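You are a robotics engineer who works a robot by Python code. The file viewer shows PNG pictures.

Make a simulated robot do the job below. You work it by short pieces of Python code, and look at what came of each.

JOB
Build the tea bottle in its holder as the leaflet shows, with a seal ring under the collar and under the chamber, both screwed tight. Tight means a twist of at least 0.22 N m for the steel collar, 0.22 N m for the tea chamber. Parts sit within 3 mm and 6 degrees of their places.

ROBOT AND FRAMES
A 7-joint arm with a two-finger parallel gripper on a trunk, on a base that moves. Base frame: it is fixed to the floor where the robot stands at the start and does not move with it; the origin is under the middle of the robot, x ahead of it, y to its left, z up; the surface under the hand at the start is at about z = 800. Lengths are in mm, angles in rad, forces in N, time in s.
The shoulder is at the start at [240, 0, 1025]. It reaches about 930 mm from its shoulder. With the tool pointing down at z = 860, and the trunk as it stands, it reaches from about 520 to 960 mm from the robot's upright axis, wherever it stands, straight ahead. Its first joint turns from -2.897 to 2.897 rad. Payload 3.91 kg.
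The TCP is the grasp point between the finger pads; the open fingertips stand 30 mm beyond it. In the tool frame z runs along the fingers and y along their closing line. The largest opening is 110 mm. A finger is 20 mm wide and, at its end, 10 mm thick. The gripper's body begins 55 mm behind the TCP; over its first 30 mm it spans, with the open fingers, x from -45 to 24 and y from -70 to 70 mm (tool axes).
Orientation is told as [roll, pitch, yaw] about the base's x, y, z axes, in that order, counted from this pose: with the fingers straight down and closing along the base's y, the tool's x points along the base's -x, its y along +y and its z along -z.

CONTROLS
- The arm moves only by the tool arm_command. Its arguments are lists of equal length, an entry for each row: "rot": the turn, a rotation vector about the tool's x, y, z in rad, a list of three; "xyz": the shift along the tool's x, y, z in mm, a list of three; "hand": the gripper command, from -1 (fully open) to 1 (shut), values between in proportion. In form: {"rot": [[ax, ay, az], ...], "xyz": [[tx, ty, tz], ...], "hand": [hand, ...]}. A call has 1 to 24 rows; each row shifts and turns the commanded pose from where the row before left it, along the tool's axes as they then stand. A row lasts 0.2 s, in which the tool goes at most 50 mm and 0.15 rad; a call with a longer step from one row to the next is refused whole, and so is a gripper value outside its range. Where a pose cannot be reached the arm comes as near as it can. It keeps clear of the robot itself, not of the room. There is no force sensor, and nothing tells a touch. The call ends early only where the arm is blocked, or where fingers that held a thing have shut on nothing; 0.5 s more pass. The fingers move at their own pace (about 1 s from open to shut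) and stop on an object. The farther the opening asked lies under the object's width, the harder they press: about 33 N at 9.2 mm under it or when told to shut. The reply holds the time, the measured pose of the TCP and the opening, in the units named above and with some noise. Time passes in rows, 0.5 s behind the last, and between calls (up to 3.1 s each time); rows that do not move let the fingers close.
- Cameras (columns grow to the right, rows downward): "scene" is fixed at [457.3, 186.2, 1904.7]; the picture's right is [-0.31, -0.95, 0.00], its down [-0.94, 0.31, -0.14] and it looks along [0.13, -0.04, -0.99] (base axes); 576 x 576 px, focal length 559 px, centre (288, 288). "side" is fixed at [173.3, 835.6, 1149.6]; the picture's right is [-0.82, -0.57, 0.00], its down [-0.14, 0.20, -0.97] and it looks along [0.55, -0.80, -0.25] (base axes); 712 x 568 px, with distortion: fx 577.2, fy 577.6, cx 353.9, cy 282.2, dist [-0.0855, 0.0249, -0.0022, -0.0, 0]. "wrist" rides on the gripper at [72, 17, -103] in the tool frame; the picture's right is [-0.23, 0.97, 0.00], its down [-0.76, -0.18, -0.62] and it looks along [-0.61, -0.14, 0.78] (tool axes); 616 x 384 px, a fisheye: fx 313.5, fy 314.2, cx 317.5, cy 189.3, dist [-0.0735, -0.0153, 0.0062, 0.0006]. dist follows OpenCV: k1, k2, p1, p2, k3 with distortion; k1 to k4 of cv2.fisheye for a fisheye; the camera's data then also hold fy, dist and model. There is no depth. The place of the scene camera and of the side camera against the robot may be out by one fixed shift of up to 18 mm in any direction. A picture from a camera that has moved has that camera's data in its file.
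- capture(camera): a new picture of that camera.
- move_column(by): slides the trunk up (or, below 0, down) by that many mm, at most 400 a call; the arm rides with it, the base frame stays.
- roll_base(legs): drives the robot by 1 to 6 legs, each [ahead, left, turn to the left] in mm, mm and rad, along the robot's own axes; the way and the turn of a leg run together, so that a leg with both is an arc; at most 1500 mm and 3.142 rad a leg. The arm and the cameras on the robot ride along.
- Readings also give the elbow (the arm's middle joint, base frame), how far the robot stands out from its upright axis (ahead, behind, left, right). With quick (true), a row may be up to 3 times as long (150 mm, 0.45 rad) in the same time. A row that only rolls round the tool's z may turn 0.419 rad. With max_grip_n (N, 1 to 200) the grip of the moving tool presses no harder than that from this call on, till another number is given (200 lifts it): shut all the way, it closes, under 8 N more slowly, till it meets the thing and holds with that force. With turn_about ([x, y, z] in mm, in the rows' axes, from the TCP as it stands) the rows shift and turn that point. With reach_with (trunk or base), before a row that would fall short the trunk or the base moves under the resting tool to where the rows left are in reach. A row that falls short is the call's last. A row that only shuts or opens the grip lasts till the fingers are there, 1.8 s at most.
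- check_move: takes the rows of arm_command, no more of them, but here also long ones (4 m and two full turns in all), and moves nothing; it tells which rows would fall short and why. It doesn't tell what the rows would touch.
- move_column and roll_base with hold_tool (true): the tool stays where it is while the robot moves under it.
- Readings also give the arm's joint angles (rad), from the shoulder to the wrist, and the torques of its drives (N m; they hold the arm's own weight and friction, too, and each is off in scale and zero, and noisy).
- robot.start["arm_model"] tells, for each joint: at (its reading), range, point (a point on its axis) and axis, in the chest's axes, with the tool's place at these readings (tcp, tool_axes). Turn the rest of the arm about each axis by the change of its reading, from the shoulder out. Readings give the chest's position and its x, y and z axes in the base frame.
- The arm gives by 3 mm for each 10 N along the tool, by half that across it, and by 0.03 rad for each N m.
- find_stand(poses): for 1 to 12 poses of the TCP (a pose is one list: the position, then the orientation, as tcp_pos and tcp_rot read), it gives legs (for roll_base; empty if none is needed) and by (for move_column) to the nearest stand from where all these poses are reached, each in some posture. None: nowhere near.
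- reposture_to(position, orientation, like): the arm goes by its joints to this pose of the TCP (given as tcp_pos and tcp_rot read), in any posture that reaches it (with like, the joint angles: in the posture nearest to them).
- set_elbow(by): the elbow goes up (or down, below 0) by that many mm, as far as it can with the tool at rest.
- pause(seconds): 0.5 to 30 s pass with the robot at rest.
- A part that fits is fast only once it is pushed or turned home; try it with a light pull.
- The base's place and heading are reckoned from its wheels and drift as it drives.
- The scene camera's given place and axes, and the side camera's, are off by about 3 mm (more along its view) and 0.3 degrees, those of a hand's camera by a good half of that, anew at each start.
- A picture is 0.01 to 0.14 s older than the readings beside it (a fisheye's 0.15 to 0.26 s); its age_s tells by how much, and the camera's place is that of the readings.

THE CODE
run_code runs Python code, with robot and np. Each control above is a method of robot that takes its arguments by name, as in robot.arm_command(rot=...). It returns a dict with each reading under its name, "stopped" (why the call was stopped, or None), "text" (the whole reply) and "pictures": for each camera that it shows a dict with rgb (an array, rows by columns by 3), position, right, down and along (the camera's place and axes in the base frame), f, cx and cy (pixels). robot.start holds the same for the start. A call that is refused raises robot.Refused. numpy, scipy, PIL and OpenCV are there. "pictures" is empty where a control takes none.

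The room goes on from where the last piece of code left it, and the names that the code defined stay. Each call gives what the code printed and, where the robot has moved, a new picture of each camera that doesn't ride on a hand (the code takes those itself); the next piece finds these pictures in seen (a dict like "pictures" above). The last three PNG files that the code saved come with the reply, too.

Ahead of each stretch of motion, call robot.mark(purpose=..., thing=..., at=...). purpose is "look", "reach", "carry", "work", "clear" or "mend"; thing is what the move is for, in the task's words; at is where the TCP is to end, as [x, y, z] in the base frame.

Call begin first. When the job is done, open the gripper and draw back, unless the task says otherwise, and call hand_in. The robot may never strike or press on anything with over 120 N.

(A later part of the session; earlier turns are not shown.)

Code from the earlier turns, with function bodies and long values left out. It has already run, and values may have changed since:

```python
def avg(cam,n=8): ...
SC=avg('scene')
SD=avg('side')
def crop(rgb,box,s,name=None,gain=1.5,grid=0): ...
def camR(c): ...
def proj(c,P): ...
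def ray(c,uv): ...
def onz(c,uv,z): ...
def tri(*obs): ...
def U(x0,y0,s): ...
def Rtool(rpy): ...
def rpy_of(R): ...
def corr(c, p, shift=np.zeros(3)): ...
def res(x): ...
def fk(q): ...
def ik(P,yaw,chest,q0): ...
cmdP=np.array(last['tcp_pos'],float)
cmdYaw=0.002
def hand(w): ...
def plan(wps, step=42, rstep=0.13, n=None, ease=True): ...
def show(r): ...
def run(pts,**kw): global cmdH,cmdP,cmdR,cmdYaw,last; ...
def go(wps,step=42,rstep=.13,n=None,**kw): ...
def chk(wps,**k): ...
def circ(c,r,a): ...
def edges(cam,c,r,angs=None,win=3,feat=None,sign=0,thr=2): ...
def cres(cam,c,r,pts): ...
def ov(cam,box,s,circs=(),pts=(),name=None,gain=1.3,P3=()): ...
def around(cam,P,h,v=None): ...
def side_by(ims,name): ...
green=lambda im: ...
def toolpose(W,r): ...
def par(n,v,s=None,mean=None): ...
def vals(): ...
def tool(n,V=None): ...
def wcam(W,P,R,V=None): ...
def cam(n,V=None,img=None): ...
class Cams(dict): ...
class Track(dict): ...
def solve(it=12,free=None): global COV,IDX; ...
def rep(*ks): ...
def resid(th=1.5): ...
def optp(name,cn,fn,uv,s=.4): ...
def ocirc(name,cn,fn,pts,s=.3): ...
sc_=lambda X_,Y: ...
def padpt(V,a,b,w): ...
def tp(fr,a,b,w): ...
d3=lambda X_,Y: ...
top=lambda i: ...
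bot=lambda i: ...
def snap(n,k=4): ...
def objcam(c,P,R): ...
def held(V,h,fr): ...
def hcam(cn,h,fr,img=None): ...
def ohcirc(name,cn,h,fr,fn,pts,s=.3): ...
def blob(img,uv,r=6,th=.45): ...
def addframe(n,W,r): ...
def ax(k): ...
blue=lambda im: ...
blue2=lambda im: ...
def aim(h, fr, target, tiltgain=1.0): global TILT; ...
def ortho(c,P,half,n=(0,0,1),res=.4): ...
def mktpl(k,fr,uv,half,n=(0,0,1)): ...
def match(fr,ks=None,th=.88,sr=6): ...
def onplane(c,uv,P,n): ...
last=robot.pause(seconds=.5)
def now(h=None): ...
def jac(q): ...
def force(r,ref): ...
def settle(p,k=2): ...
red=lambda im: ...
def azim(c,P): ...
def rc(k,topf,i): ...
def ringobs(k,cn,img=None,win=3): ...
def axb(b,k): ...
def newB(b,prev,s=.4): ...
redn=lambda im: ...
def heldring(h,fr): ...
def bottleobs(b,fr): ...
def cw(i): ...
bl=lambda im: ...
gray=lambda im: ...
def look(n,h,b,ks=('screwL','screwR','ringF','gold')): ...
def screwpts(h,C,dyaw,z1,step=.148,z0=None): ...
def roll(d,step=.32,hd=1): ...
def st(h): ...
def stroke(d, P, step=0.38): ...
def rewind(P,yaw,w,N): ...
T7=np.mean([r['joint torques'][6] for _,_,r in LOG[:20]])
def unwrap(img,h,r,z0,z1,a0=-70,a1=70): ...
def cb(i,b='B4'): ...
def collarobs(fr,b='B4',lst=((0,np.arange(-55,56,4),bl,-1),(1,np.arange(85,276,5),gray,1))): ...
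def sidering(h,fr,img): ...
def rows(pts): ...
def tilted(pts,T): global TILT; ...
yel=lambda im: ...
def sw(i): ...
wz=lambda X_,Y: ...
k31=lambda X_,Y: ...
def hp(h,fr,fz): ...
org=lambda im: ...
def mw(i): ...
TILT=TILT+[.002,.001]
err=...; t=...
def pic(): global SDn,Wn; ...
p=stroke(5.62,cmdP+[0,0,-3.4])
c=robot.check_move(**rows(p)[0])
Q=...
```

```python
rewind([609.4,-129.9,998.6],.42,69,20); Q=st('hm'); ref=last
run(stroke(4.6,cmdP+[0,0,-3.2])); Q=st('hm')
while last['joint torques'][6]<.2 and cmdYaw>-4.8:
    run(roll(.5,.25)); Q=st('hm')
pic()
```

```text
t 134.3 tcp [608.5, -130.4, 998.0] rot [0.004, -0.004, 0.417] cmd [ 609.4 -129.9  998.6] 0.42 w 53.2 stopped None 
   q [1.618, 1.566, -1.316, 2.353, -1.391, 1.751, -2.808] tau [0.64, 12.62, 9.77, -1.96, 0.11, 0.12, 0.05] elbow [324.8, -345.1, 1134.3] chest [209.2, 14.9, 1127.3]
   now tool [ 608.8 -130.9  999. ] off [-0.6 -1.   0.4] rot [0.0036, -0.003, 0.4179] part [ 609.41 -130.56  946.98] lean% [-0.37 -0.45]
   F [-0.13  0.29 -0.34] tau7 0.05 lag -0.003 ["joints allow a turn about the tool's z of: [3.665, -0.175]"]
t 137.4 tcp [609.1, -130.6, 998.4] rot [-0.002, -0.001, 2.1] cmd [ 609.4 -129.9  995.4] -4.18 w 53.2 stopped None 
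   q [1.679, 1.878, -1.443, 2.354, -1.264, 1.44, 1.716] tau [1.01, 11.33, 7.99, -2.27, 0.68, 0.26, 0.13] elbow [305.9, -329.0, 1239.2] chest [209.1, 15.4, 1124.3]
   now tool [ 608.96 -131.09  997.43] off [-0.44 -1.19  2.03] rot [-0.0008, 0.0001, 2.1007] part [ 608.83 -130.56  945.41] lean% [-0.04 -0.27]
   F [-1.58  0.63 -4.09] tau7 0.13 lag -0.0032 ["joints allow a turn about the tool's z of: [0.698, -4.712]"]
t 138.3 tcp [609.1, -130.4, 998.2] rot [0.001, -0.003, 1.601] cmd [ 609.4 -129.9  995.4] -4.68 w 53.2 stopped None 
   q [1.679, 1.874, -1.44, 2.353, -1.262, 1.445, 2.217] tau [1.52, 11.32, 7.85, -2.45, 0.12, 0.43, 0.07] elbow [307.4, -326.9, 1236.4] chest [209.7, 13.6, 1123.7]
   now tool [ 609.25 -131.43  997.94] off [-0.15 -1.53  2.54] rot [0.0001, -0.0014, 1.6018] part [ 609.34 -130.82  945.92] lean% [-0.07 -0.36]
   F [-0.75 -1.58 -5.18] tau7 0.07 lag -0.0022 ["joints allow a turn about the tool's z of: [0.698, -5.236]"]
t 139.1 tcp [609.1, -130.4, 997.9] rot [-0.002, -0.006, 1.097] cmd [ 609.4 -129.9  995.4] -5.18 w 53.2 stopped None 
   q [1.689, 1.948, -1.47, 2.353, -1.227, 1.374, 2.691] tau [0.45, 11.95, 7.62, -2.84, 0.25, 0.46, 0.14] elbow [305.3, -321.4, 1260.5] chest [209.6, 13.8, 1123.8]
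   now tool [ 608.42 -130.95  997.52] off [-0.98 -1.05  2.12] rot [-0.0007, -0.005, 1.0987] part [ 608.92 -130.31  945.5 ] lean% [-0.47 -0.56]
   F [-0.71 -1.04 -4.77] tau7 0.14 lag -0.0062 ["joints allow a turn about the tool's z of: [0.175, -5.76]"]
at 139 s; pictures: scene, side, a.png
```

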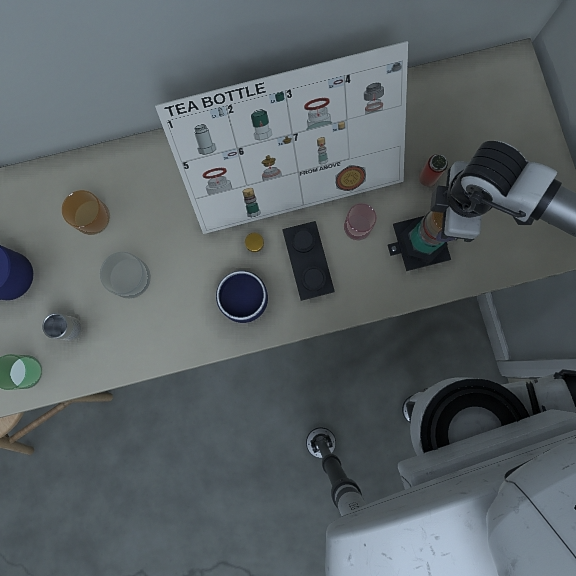

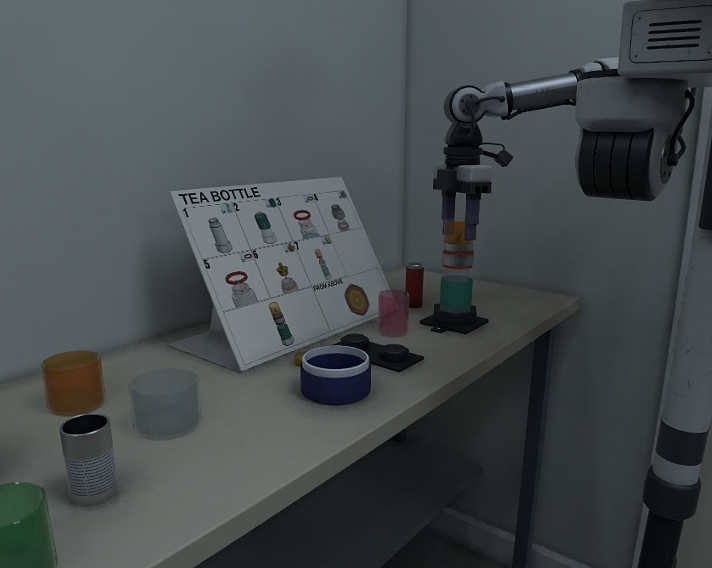

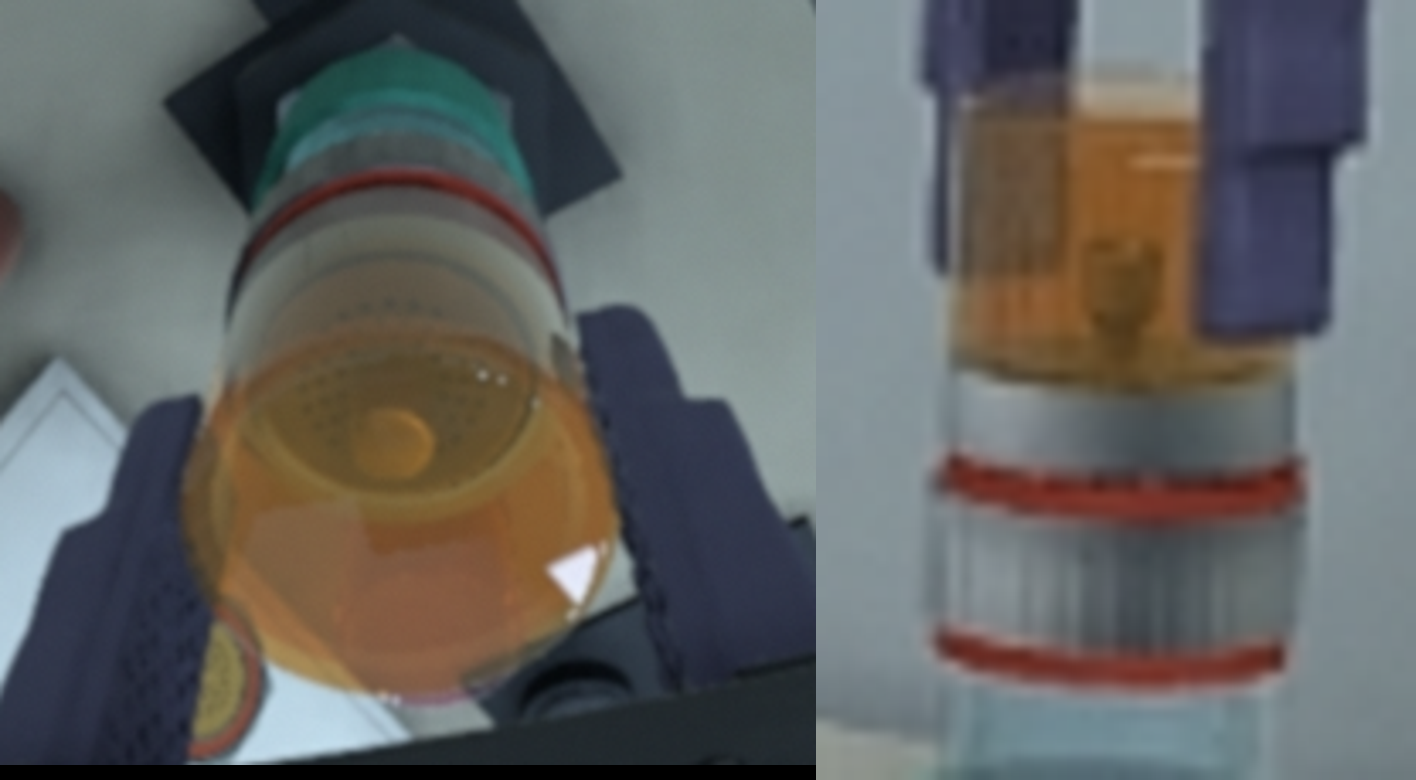

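```python
rewind([609.4,-129.9,996],-1.3,69,200); Q=st('hm'); ref=last
run(stroke(1.5,cmdP+[0,0,-1.8],.3)); Q=st('hm')
n_hi=0
while cmdYaw>-4.9 and n_hi<3:
    tw=last['joint torques'][6]-T7
    if tw>.38: break
    n_hi+=tw>.2
    run(roll(.3,.15) if tw<.1 else roll(.12,.06)); Q=st('hm')
pic()
```

```text
t 143.3 tcp [609.7, -129.4, 996.9] rot [-0.003, 0.002, -1.3] cmd [ 609.4 -129.9  996. ] -1.3 w 53.2 stopped None 
   q [1.625, 1.604, -1.337, 2.353, -1.379, 1.712, -1.096] tau [0.78, 13.47, 9.8, -2.06, 0.02, 0.07, 0.06] elbow [324.2, -343.7, 1141.5] chest [209.0, 15.1, 1125.4]
   now tool [ 609.22 -129.45  996.72] off [-0.18  0.45  0.72] rot [-0.0012, 0.0027, -1.2996] part [ 609.15 -129.88  944.7 ] lean% [0.22 0.01]
   F [ 0.34 -0.32  0.48] tau7 0.06 lag 0.0 ["joints allow a turn about the tool's z of: [3.316, -1.92]"]
t 144.9 tcp [610.0, -131.7, 996.2] rot [-0.001, 0.003, -2.798] cmd [ 609.4 -129.9  994.2] -2.8 w 53.2 stopped None 
   q [1.655, 1.744, -1.396, 2.354, -1.326, 1.569, 0.372] tau [0.49, 12.05, 7.56, -2.36, 0.28, 0.12, 0.11] elbow [312.9, -343.4, 1191.4] chest [208.8, 15.1, 1125.4]
   now tool [ 610.52 -130.83  996.66] off [ 1.12 -0.93  2.46] rot [-0.0003, 0.0025, -2.7966] part [ 610.1  -130.84  944.64] lean% [ 0.01 -0.13]
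   F [-0.31  0.36 -6.65] tau7 0.11 lag 0.002 ["joints allow a turn about the tool's z of: [1.92, -3.316]"]
t 145.7 tcp [610.2, -132.0, 996.1] rot [-0.002, 0.001, -3.105] cmd [ 609.4 -129.9  994.2] -3.1 w 53.2 stopped None 
   q [1.66, 1.77, -1.405, 2.353, -1.314, 1.545, 0.67] tau [0.57, 12.74, 7.69, -2.49, 0.38, 0.52, 0.12] elbow [312.4, -336.6, 1200.2] chest [211.1, 13.8, 1123.5]
   now tool [ 610.3  -131.32  996.3 ] off [ 0.9  -1.42  2.1 ] rot [-0.0014, 0.0025, -3.1048] part [ 609.89 -131.14  944.28] lean% [-0.02 -0.23]
   F [-1.9  -0.43 -4.84] tau7 0.12 lag -0.005 ["joints allow a turn about the tool's z of: [1.571, -3.665]"]
t 146.5 tcp [609.8, -131.8, 996.0] rot [0.0, 0.005, 2.892] cmd [ 609.4 -129.9  994.2] -3.4 w 53.2 stopped None 
   q [1.667, 1.803, -1.417, 2.356, -1.302, 1.51, 0.949] tau [0.84, 12.03, 6.85, -2.25, 0.62, 0.23, 0.38] elbow [311.4, -337.0, 1213.4] chest [211.0, 13.7, 1123.6]
   now tool [ 609.48 -131.19  996.13] off [ 0.08 -1.29  1.93] rot [-0.0002, 0.0059, 2.8927] part [ 609.3  -131.01  944.11] lean% [-0.39 -0.02]
   F [-1.6   0.69 -7.73] tau7 0.38 lag 0.0088 ["joints allow a turn about the tool's z of: [1.222, -4.014]"]
t 147.2 tcp [610.1, -131.9, 995.9] rot [0.0, 0.007, 2.789] cmd [ 609.4 -129.9  994.2] -3.52 w 53.3 stopped None 
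   q [1.669, 1.817, -1.422, 2.356, -1.297, 1.497, 1.051] tau [1.46, 12.11, 6.78, -1.85, 0.67, 0.28, 0.76] elbow [309.1, -333.8, 1217.1] chest [211.1, 13.6, 1123.6]
   now tool [ 610.02 -131.37  996.4 ] off [ 0.62 -1.47  2.2 ] rot [0.0003, 0.0068, 2.7894] part [ 609.89 -131.21  944.38] lean% [-0.45  0.1 ]
   F [-2.25  0.51 -7.8 ] tau7 0.76 lag 0.0258 ["joints allow a turn about the tool's z of: [1.222, -4.189]"]
at 147 s; pictures: scene, side, a.png
```

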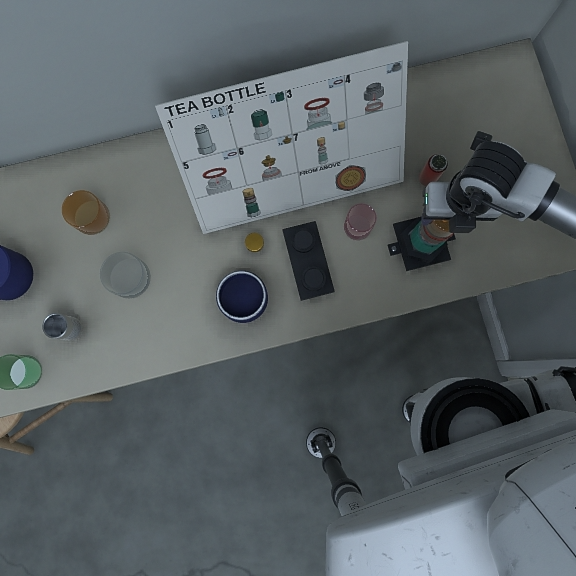

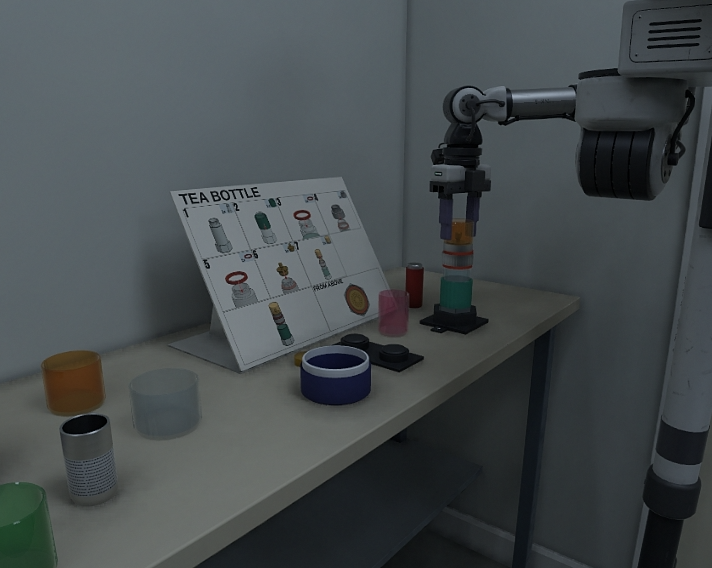

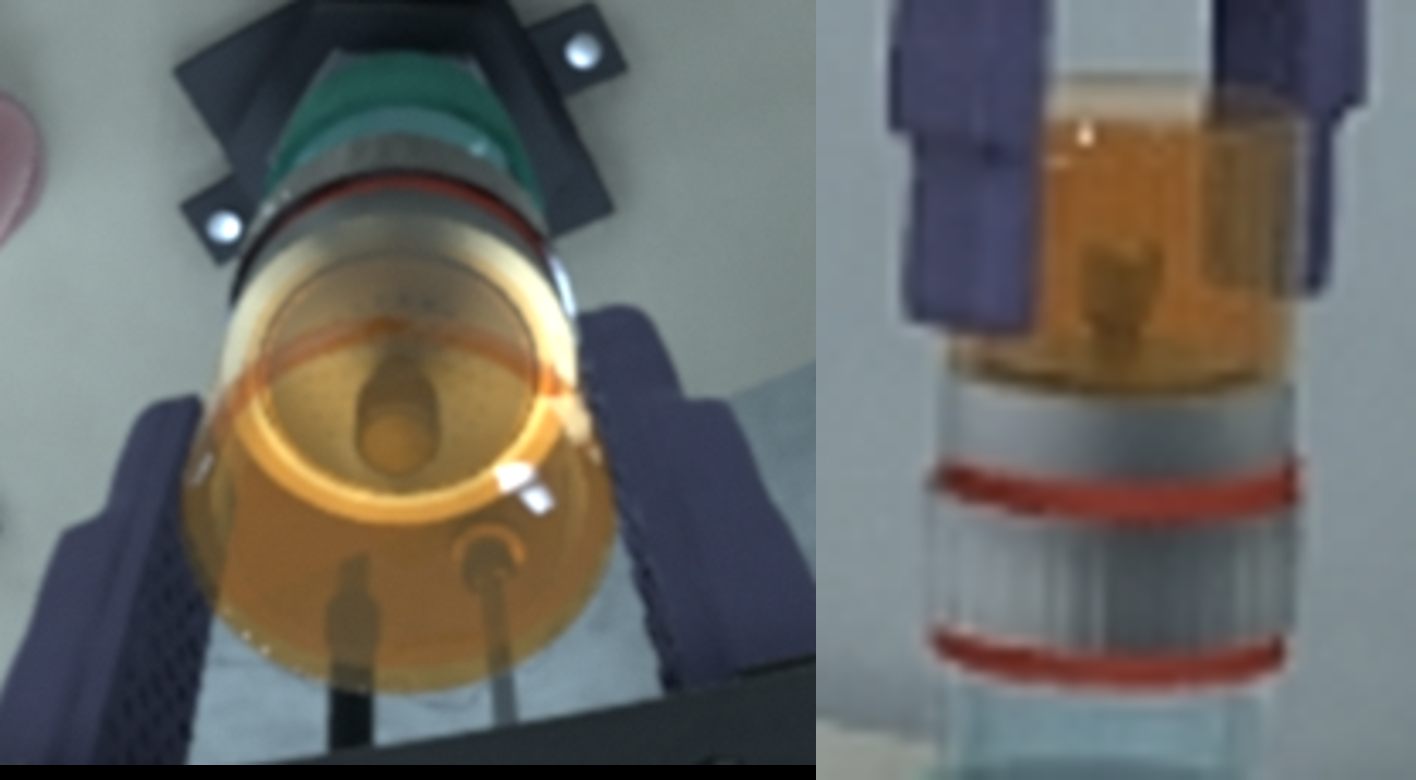

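```python
robot.mark(purpose='clear',thing='tea chamber',at=[585,-30,1100])
h=hand(84); y0=cmdYaw+.015
run([(609.4,-130,995,y0,h),(609.4,-130,995,y0,h)])
pts=settle(plan([(609.4,-130,1045,y0,h),(602,-100,1085,y0+.1,h),(585,-30,1100,y0+.3,h)]),1)
c=robot.check_move(**rows(pts)[0]); print(c['text'])
if 'every row' in c['text']:
    run(pts); SDf=avg('side',8); SCf=avg('scene',8); V=vals()
    side_by([crop(SD['rgb'],(415,210,495,340),8,gain=2),crop(SDf['rgb'],(415,210,495,340),8,gain=2),crop(SD['rgb'],(263,297,299,349),10,gain=1.8)],'a.png')
    d=np.abs(SCf['rgb']*SC['rgb'][:300].mean()/SCf['rgb'][:300].mean()-SC['rgb'])
    side_by([crop(d,(0,0,576,420),1.7,gain=4),crop(SCf['rgb'],(385,190,475,275),7,gain=1.8)],'b.png')
```

```text
t 148.1 tcp [608.8, -131.5, 996.1] rot [0.0, 0.003, 2.778] cmd [ 609.4 -130.   995. ] -3.505 w 84.1 stopped None 
   q [1.669, 1.817, -1.422, 2.356, -1.295, 1.497, 1.059] tau [0.55, 13.06, 9.59, -3.39, 0.03, 0.13, 0.12] elbow [309.1, -333.8, 1217.1] chest [211.2, 13.7, 1123.5]
every row is in reach
t 150.0 tcp [583.8, -32.8, 1099.8] rot [-0.001, 0.001, 3.075] cmd [ 585.  -30. 1100.] -3.205 w 84.1 stopped None 
   q [1.522, 1.944, -1.079, 2.386, -0.962, 1.606, 1.037] tau [0.47, 10.84, 8.23, -4.91, 0.04, -0.01, 0.14] elbow [356.4, -313.0, 1271.4] chest [211.3, 13.6, 1123.8]
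at 150 s; pictures: scene, side, a.png, b.png
```

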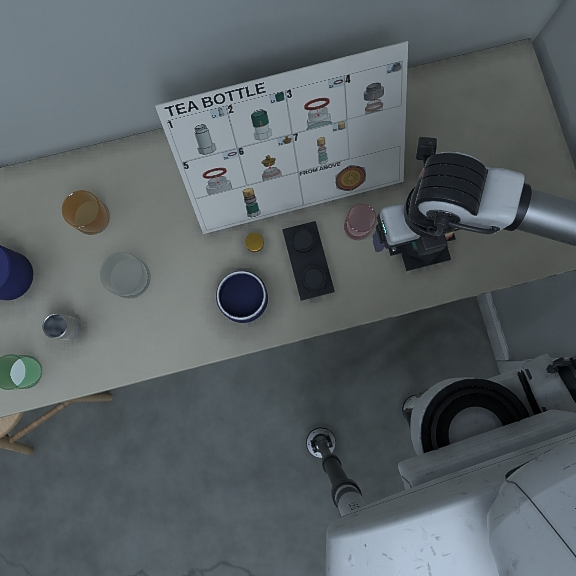

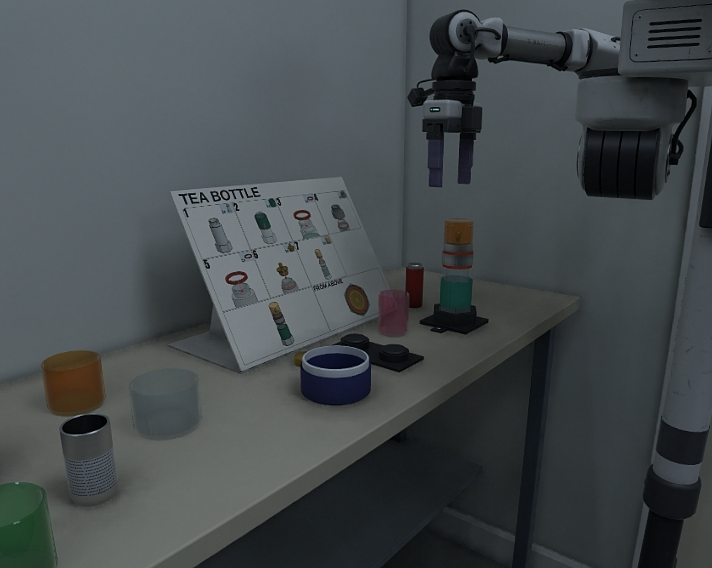

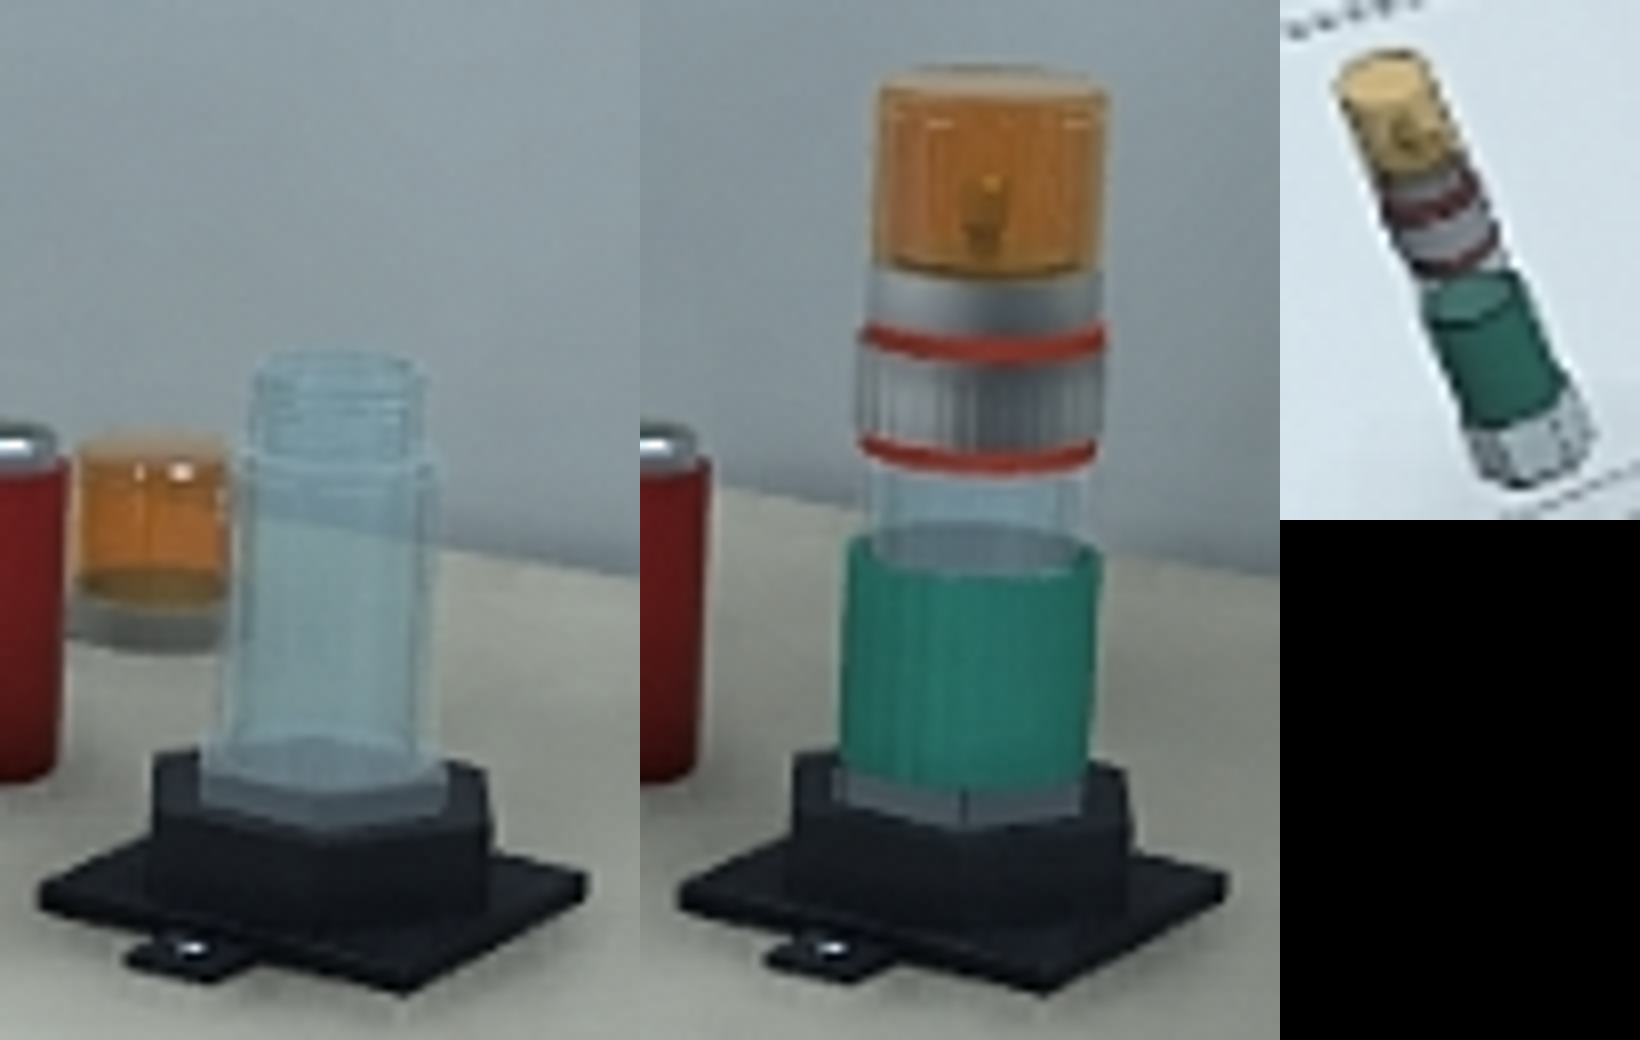

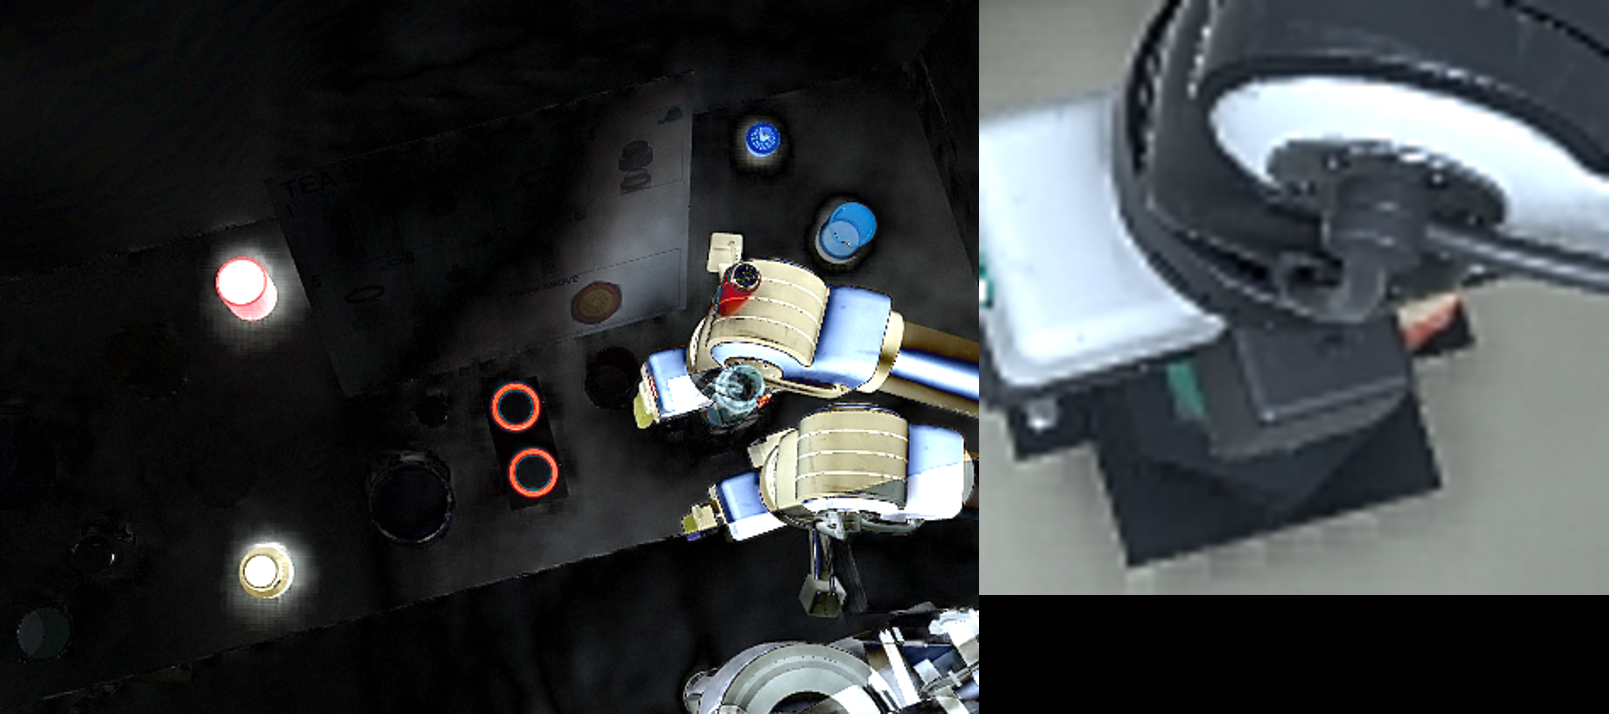

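Request:
hand_in()

```text
Handed in.
```

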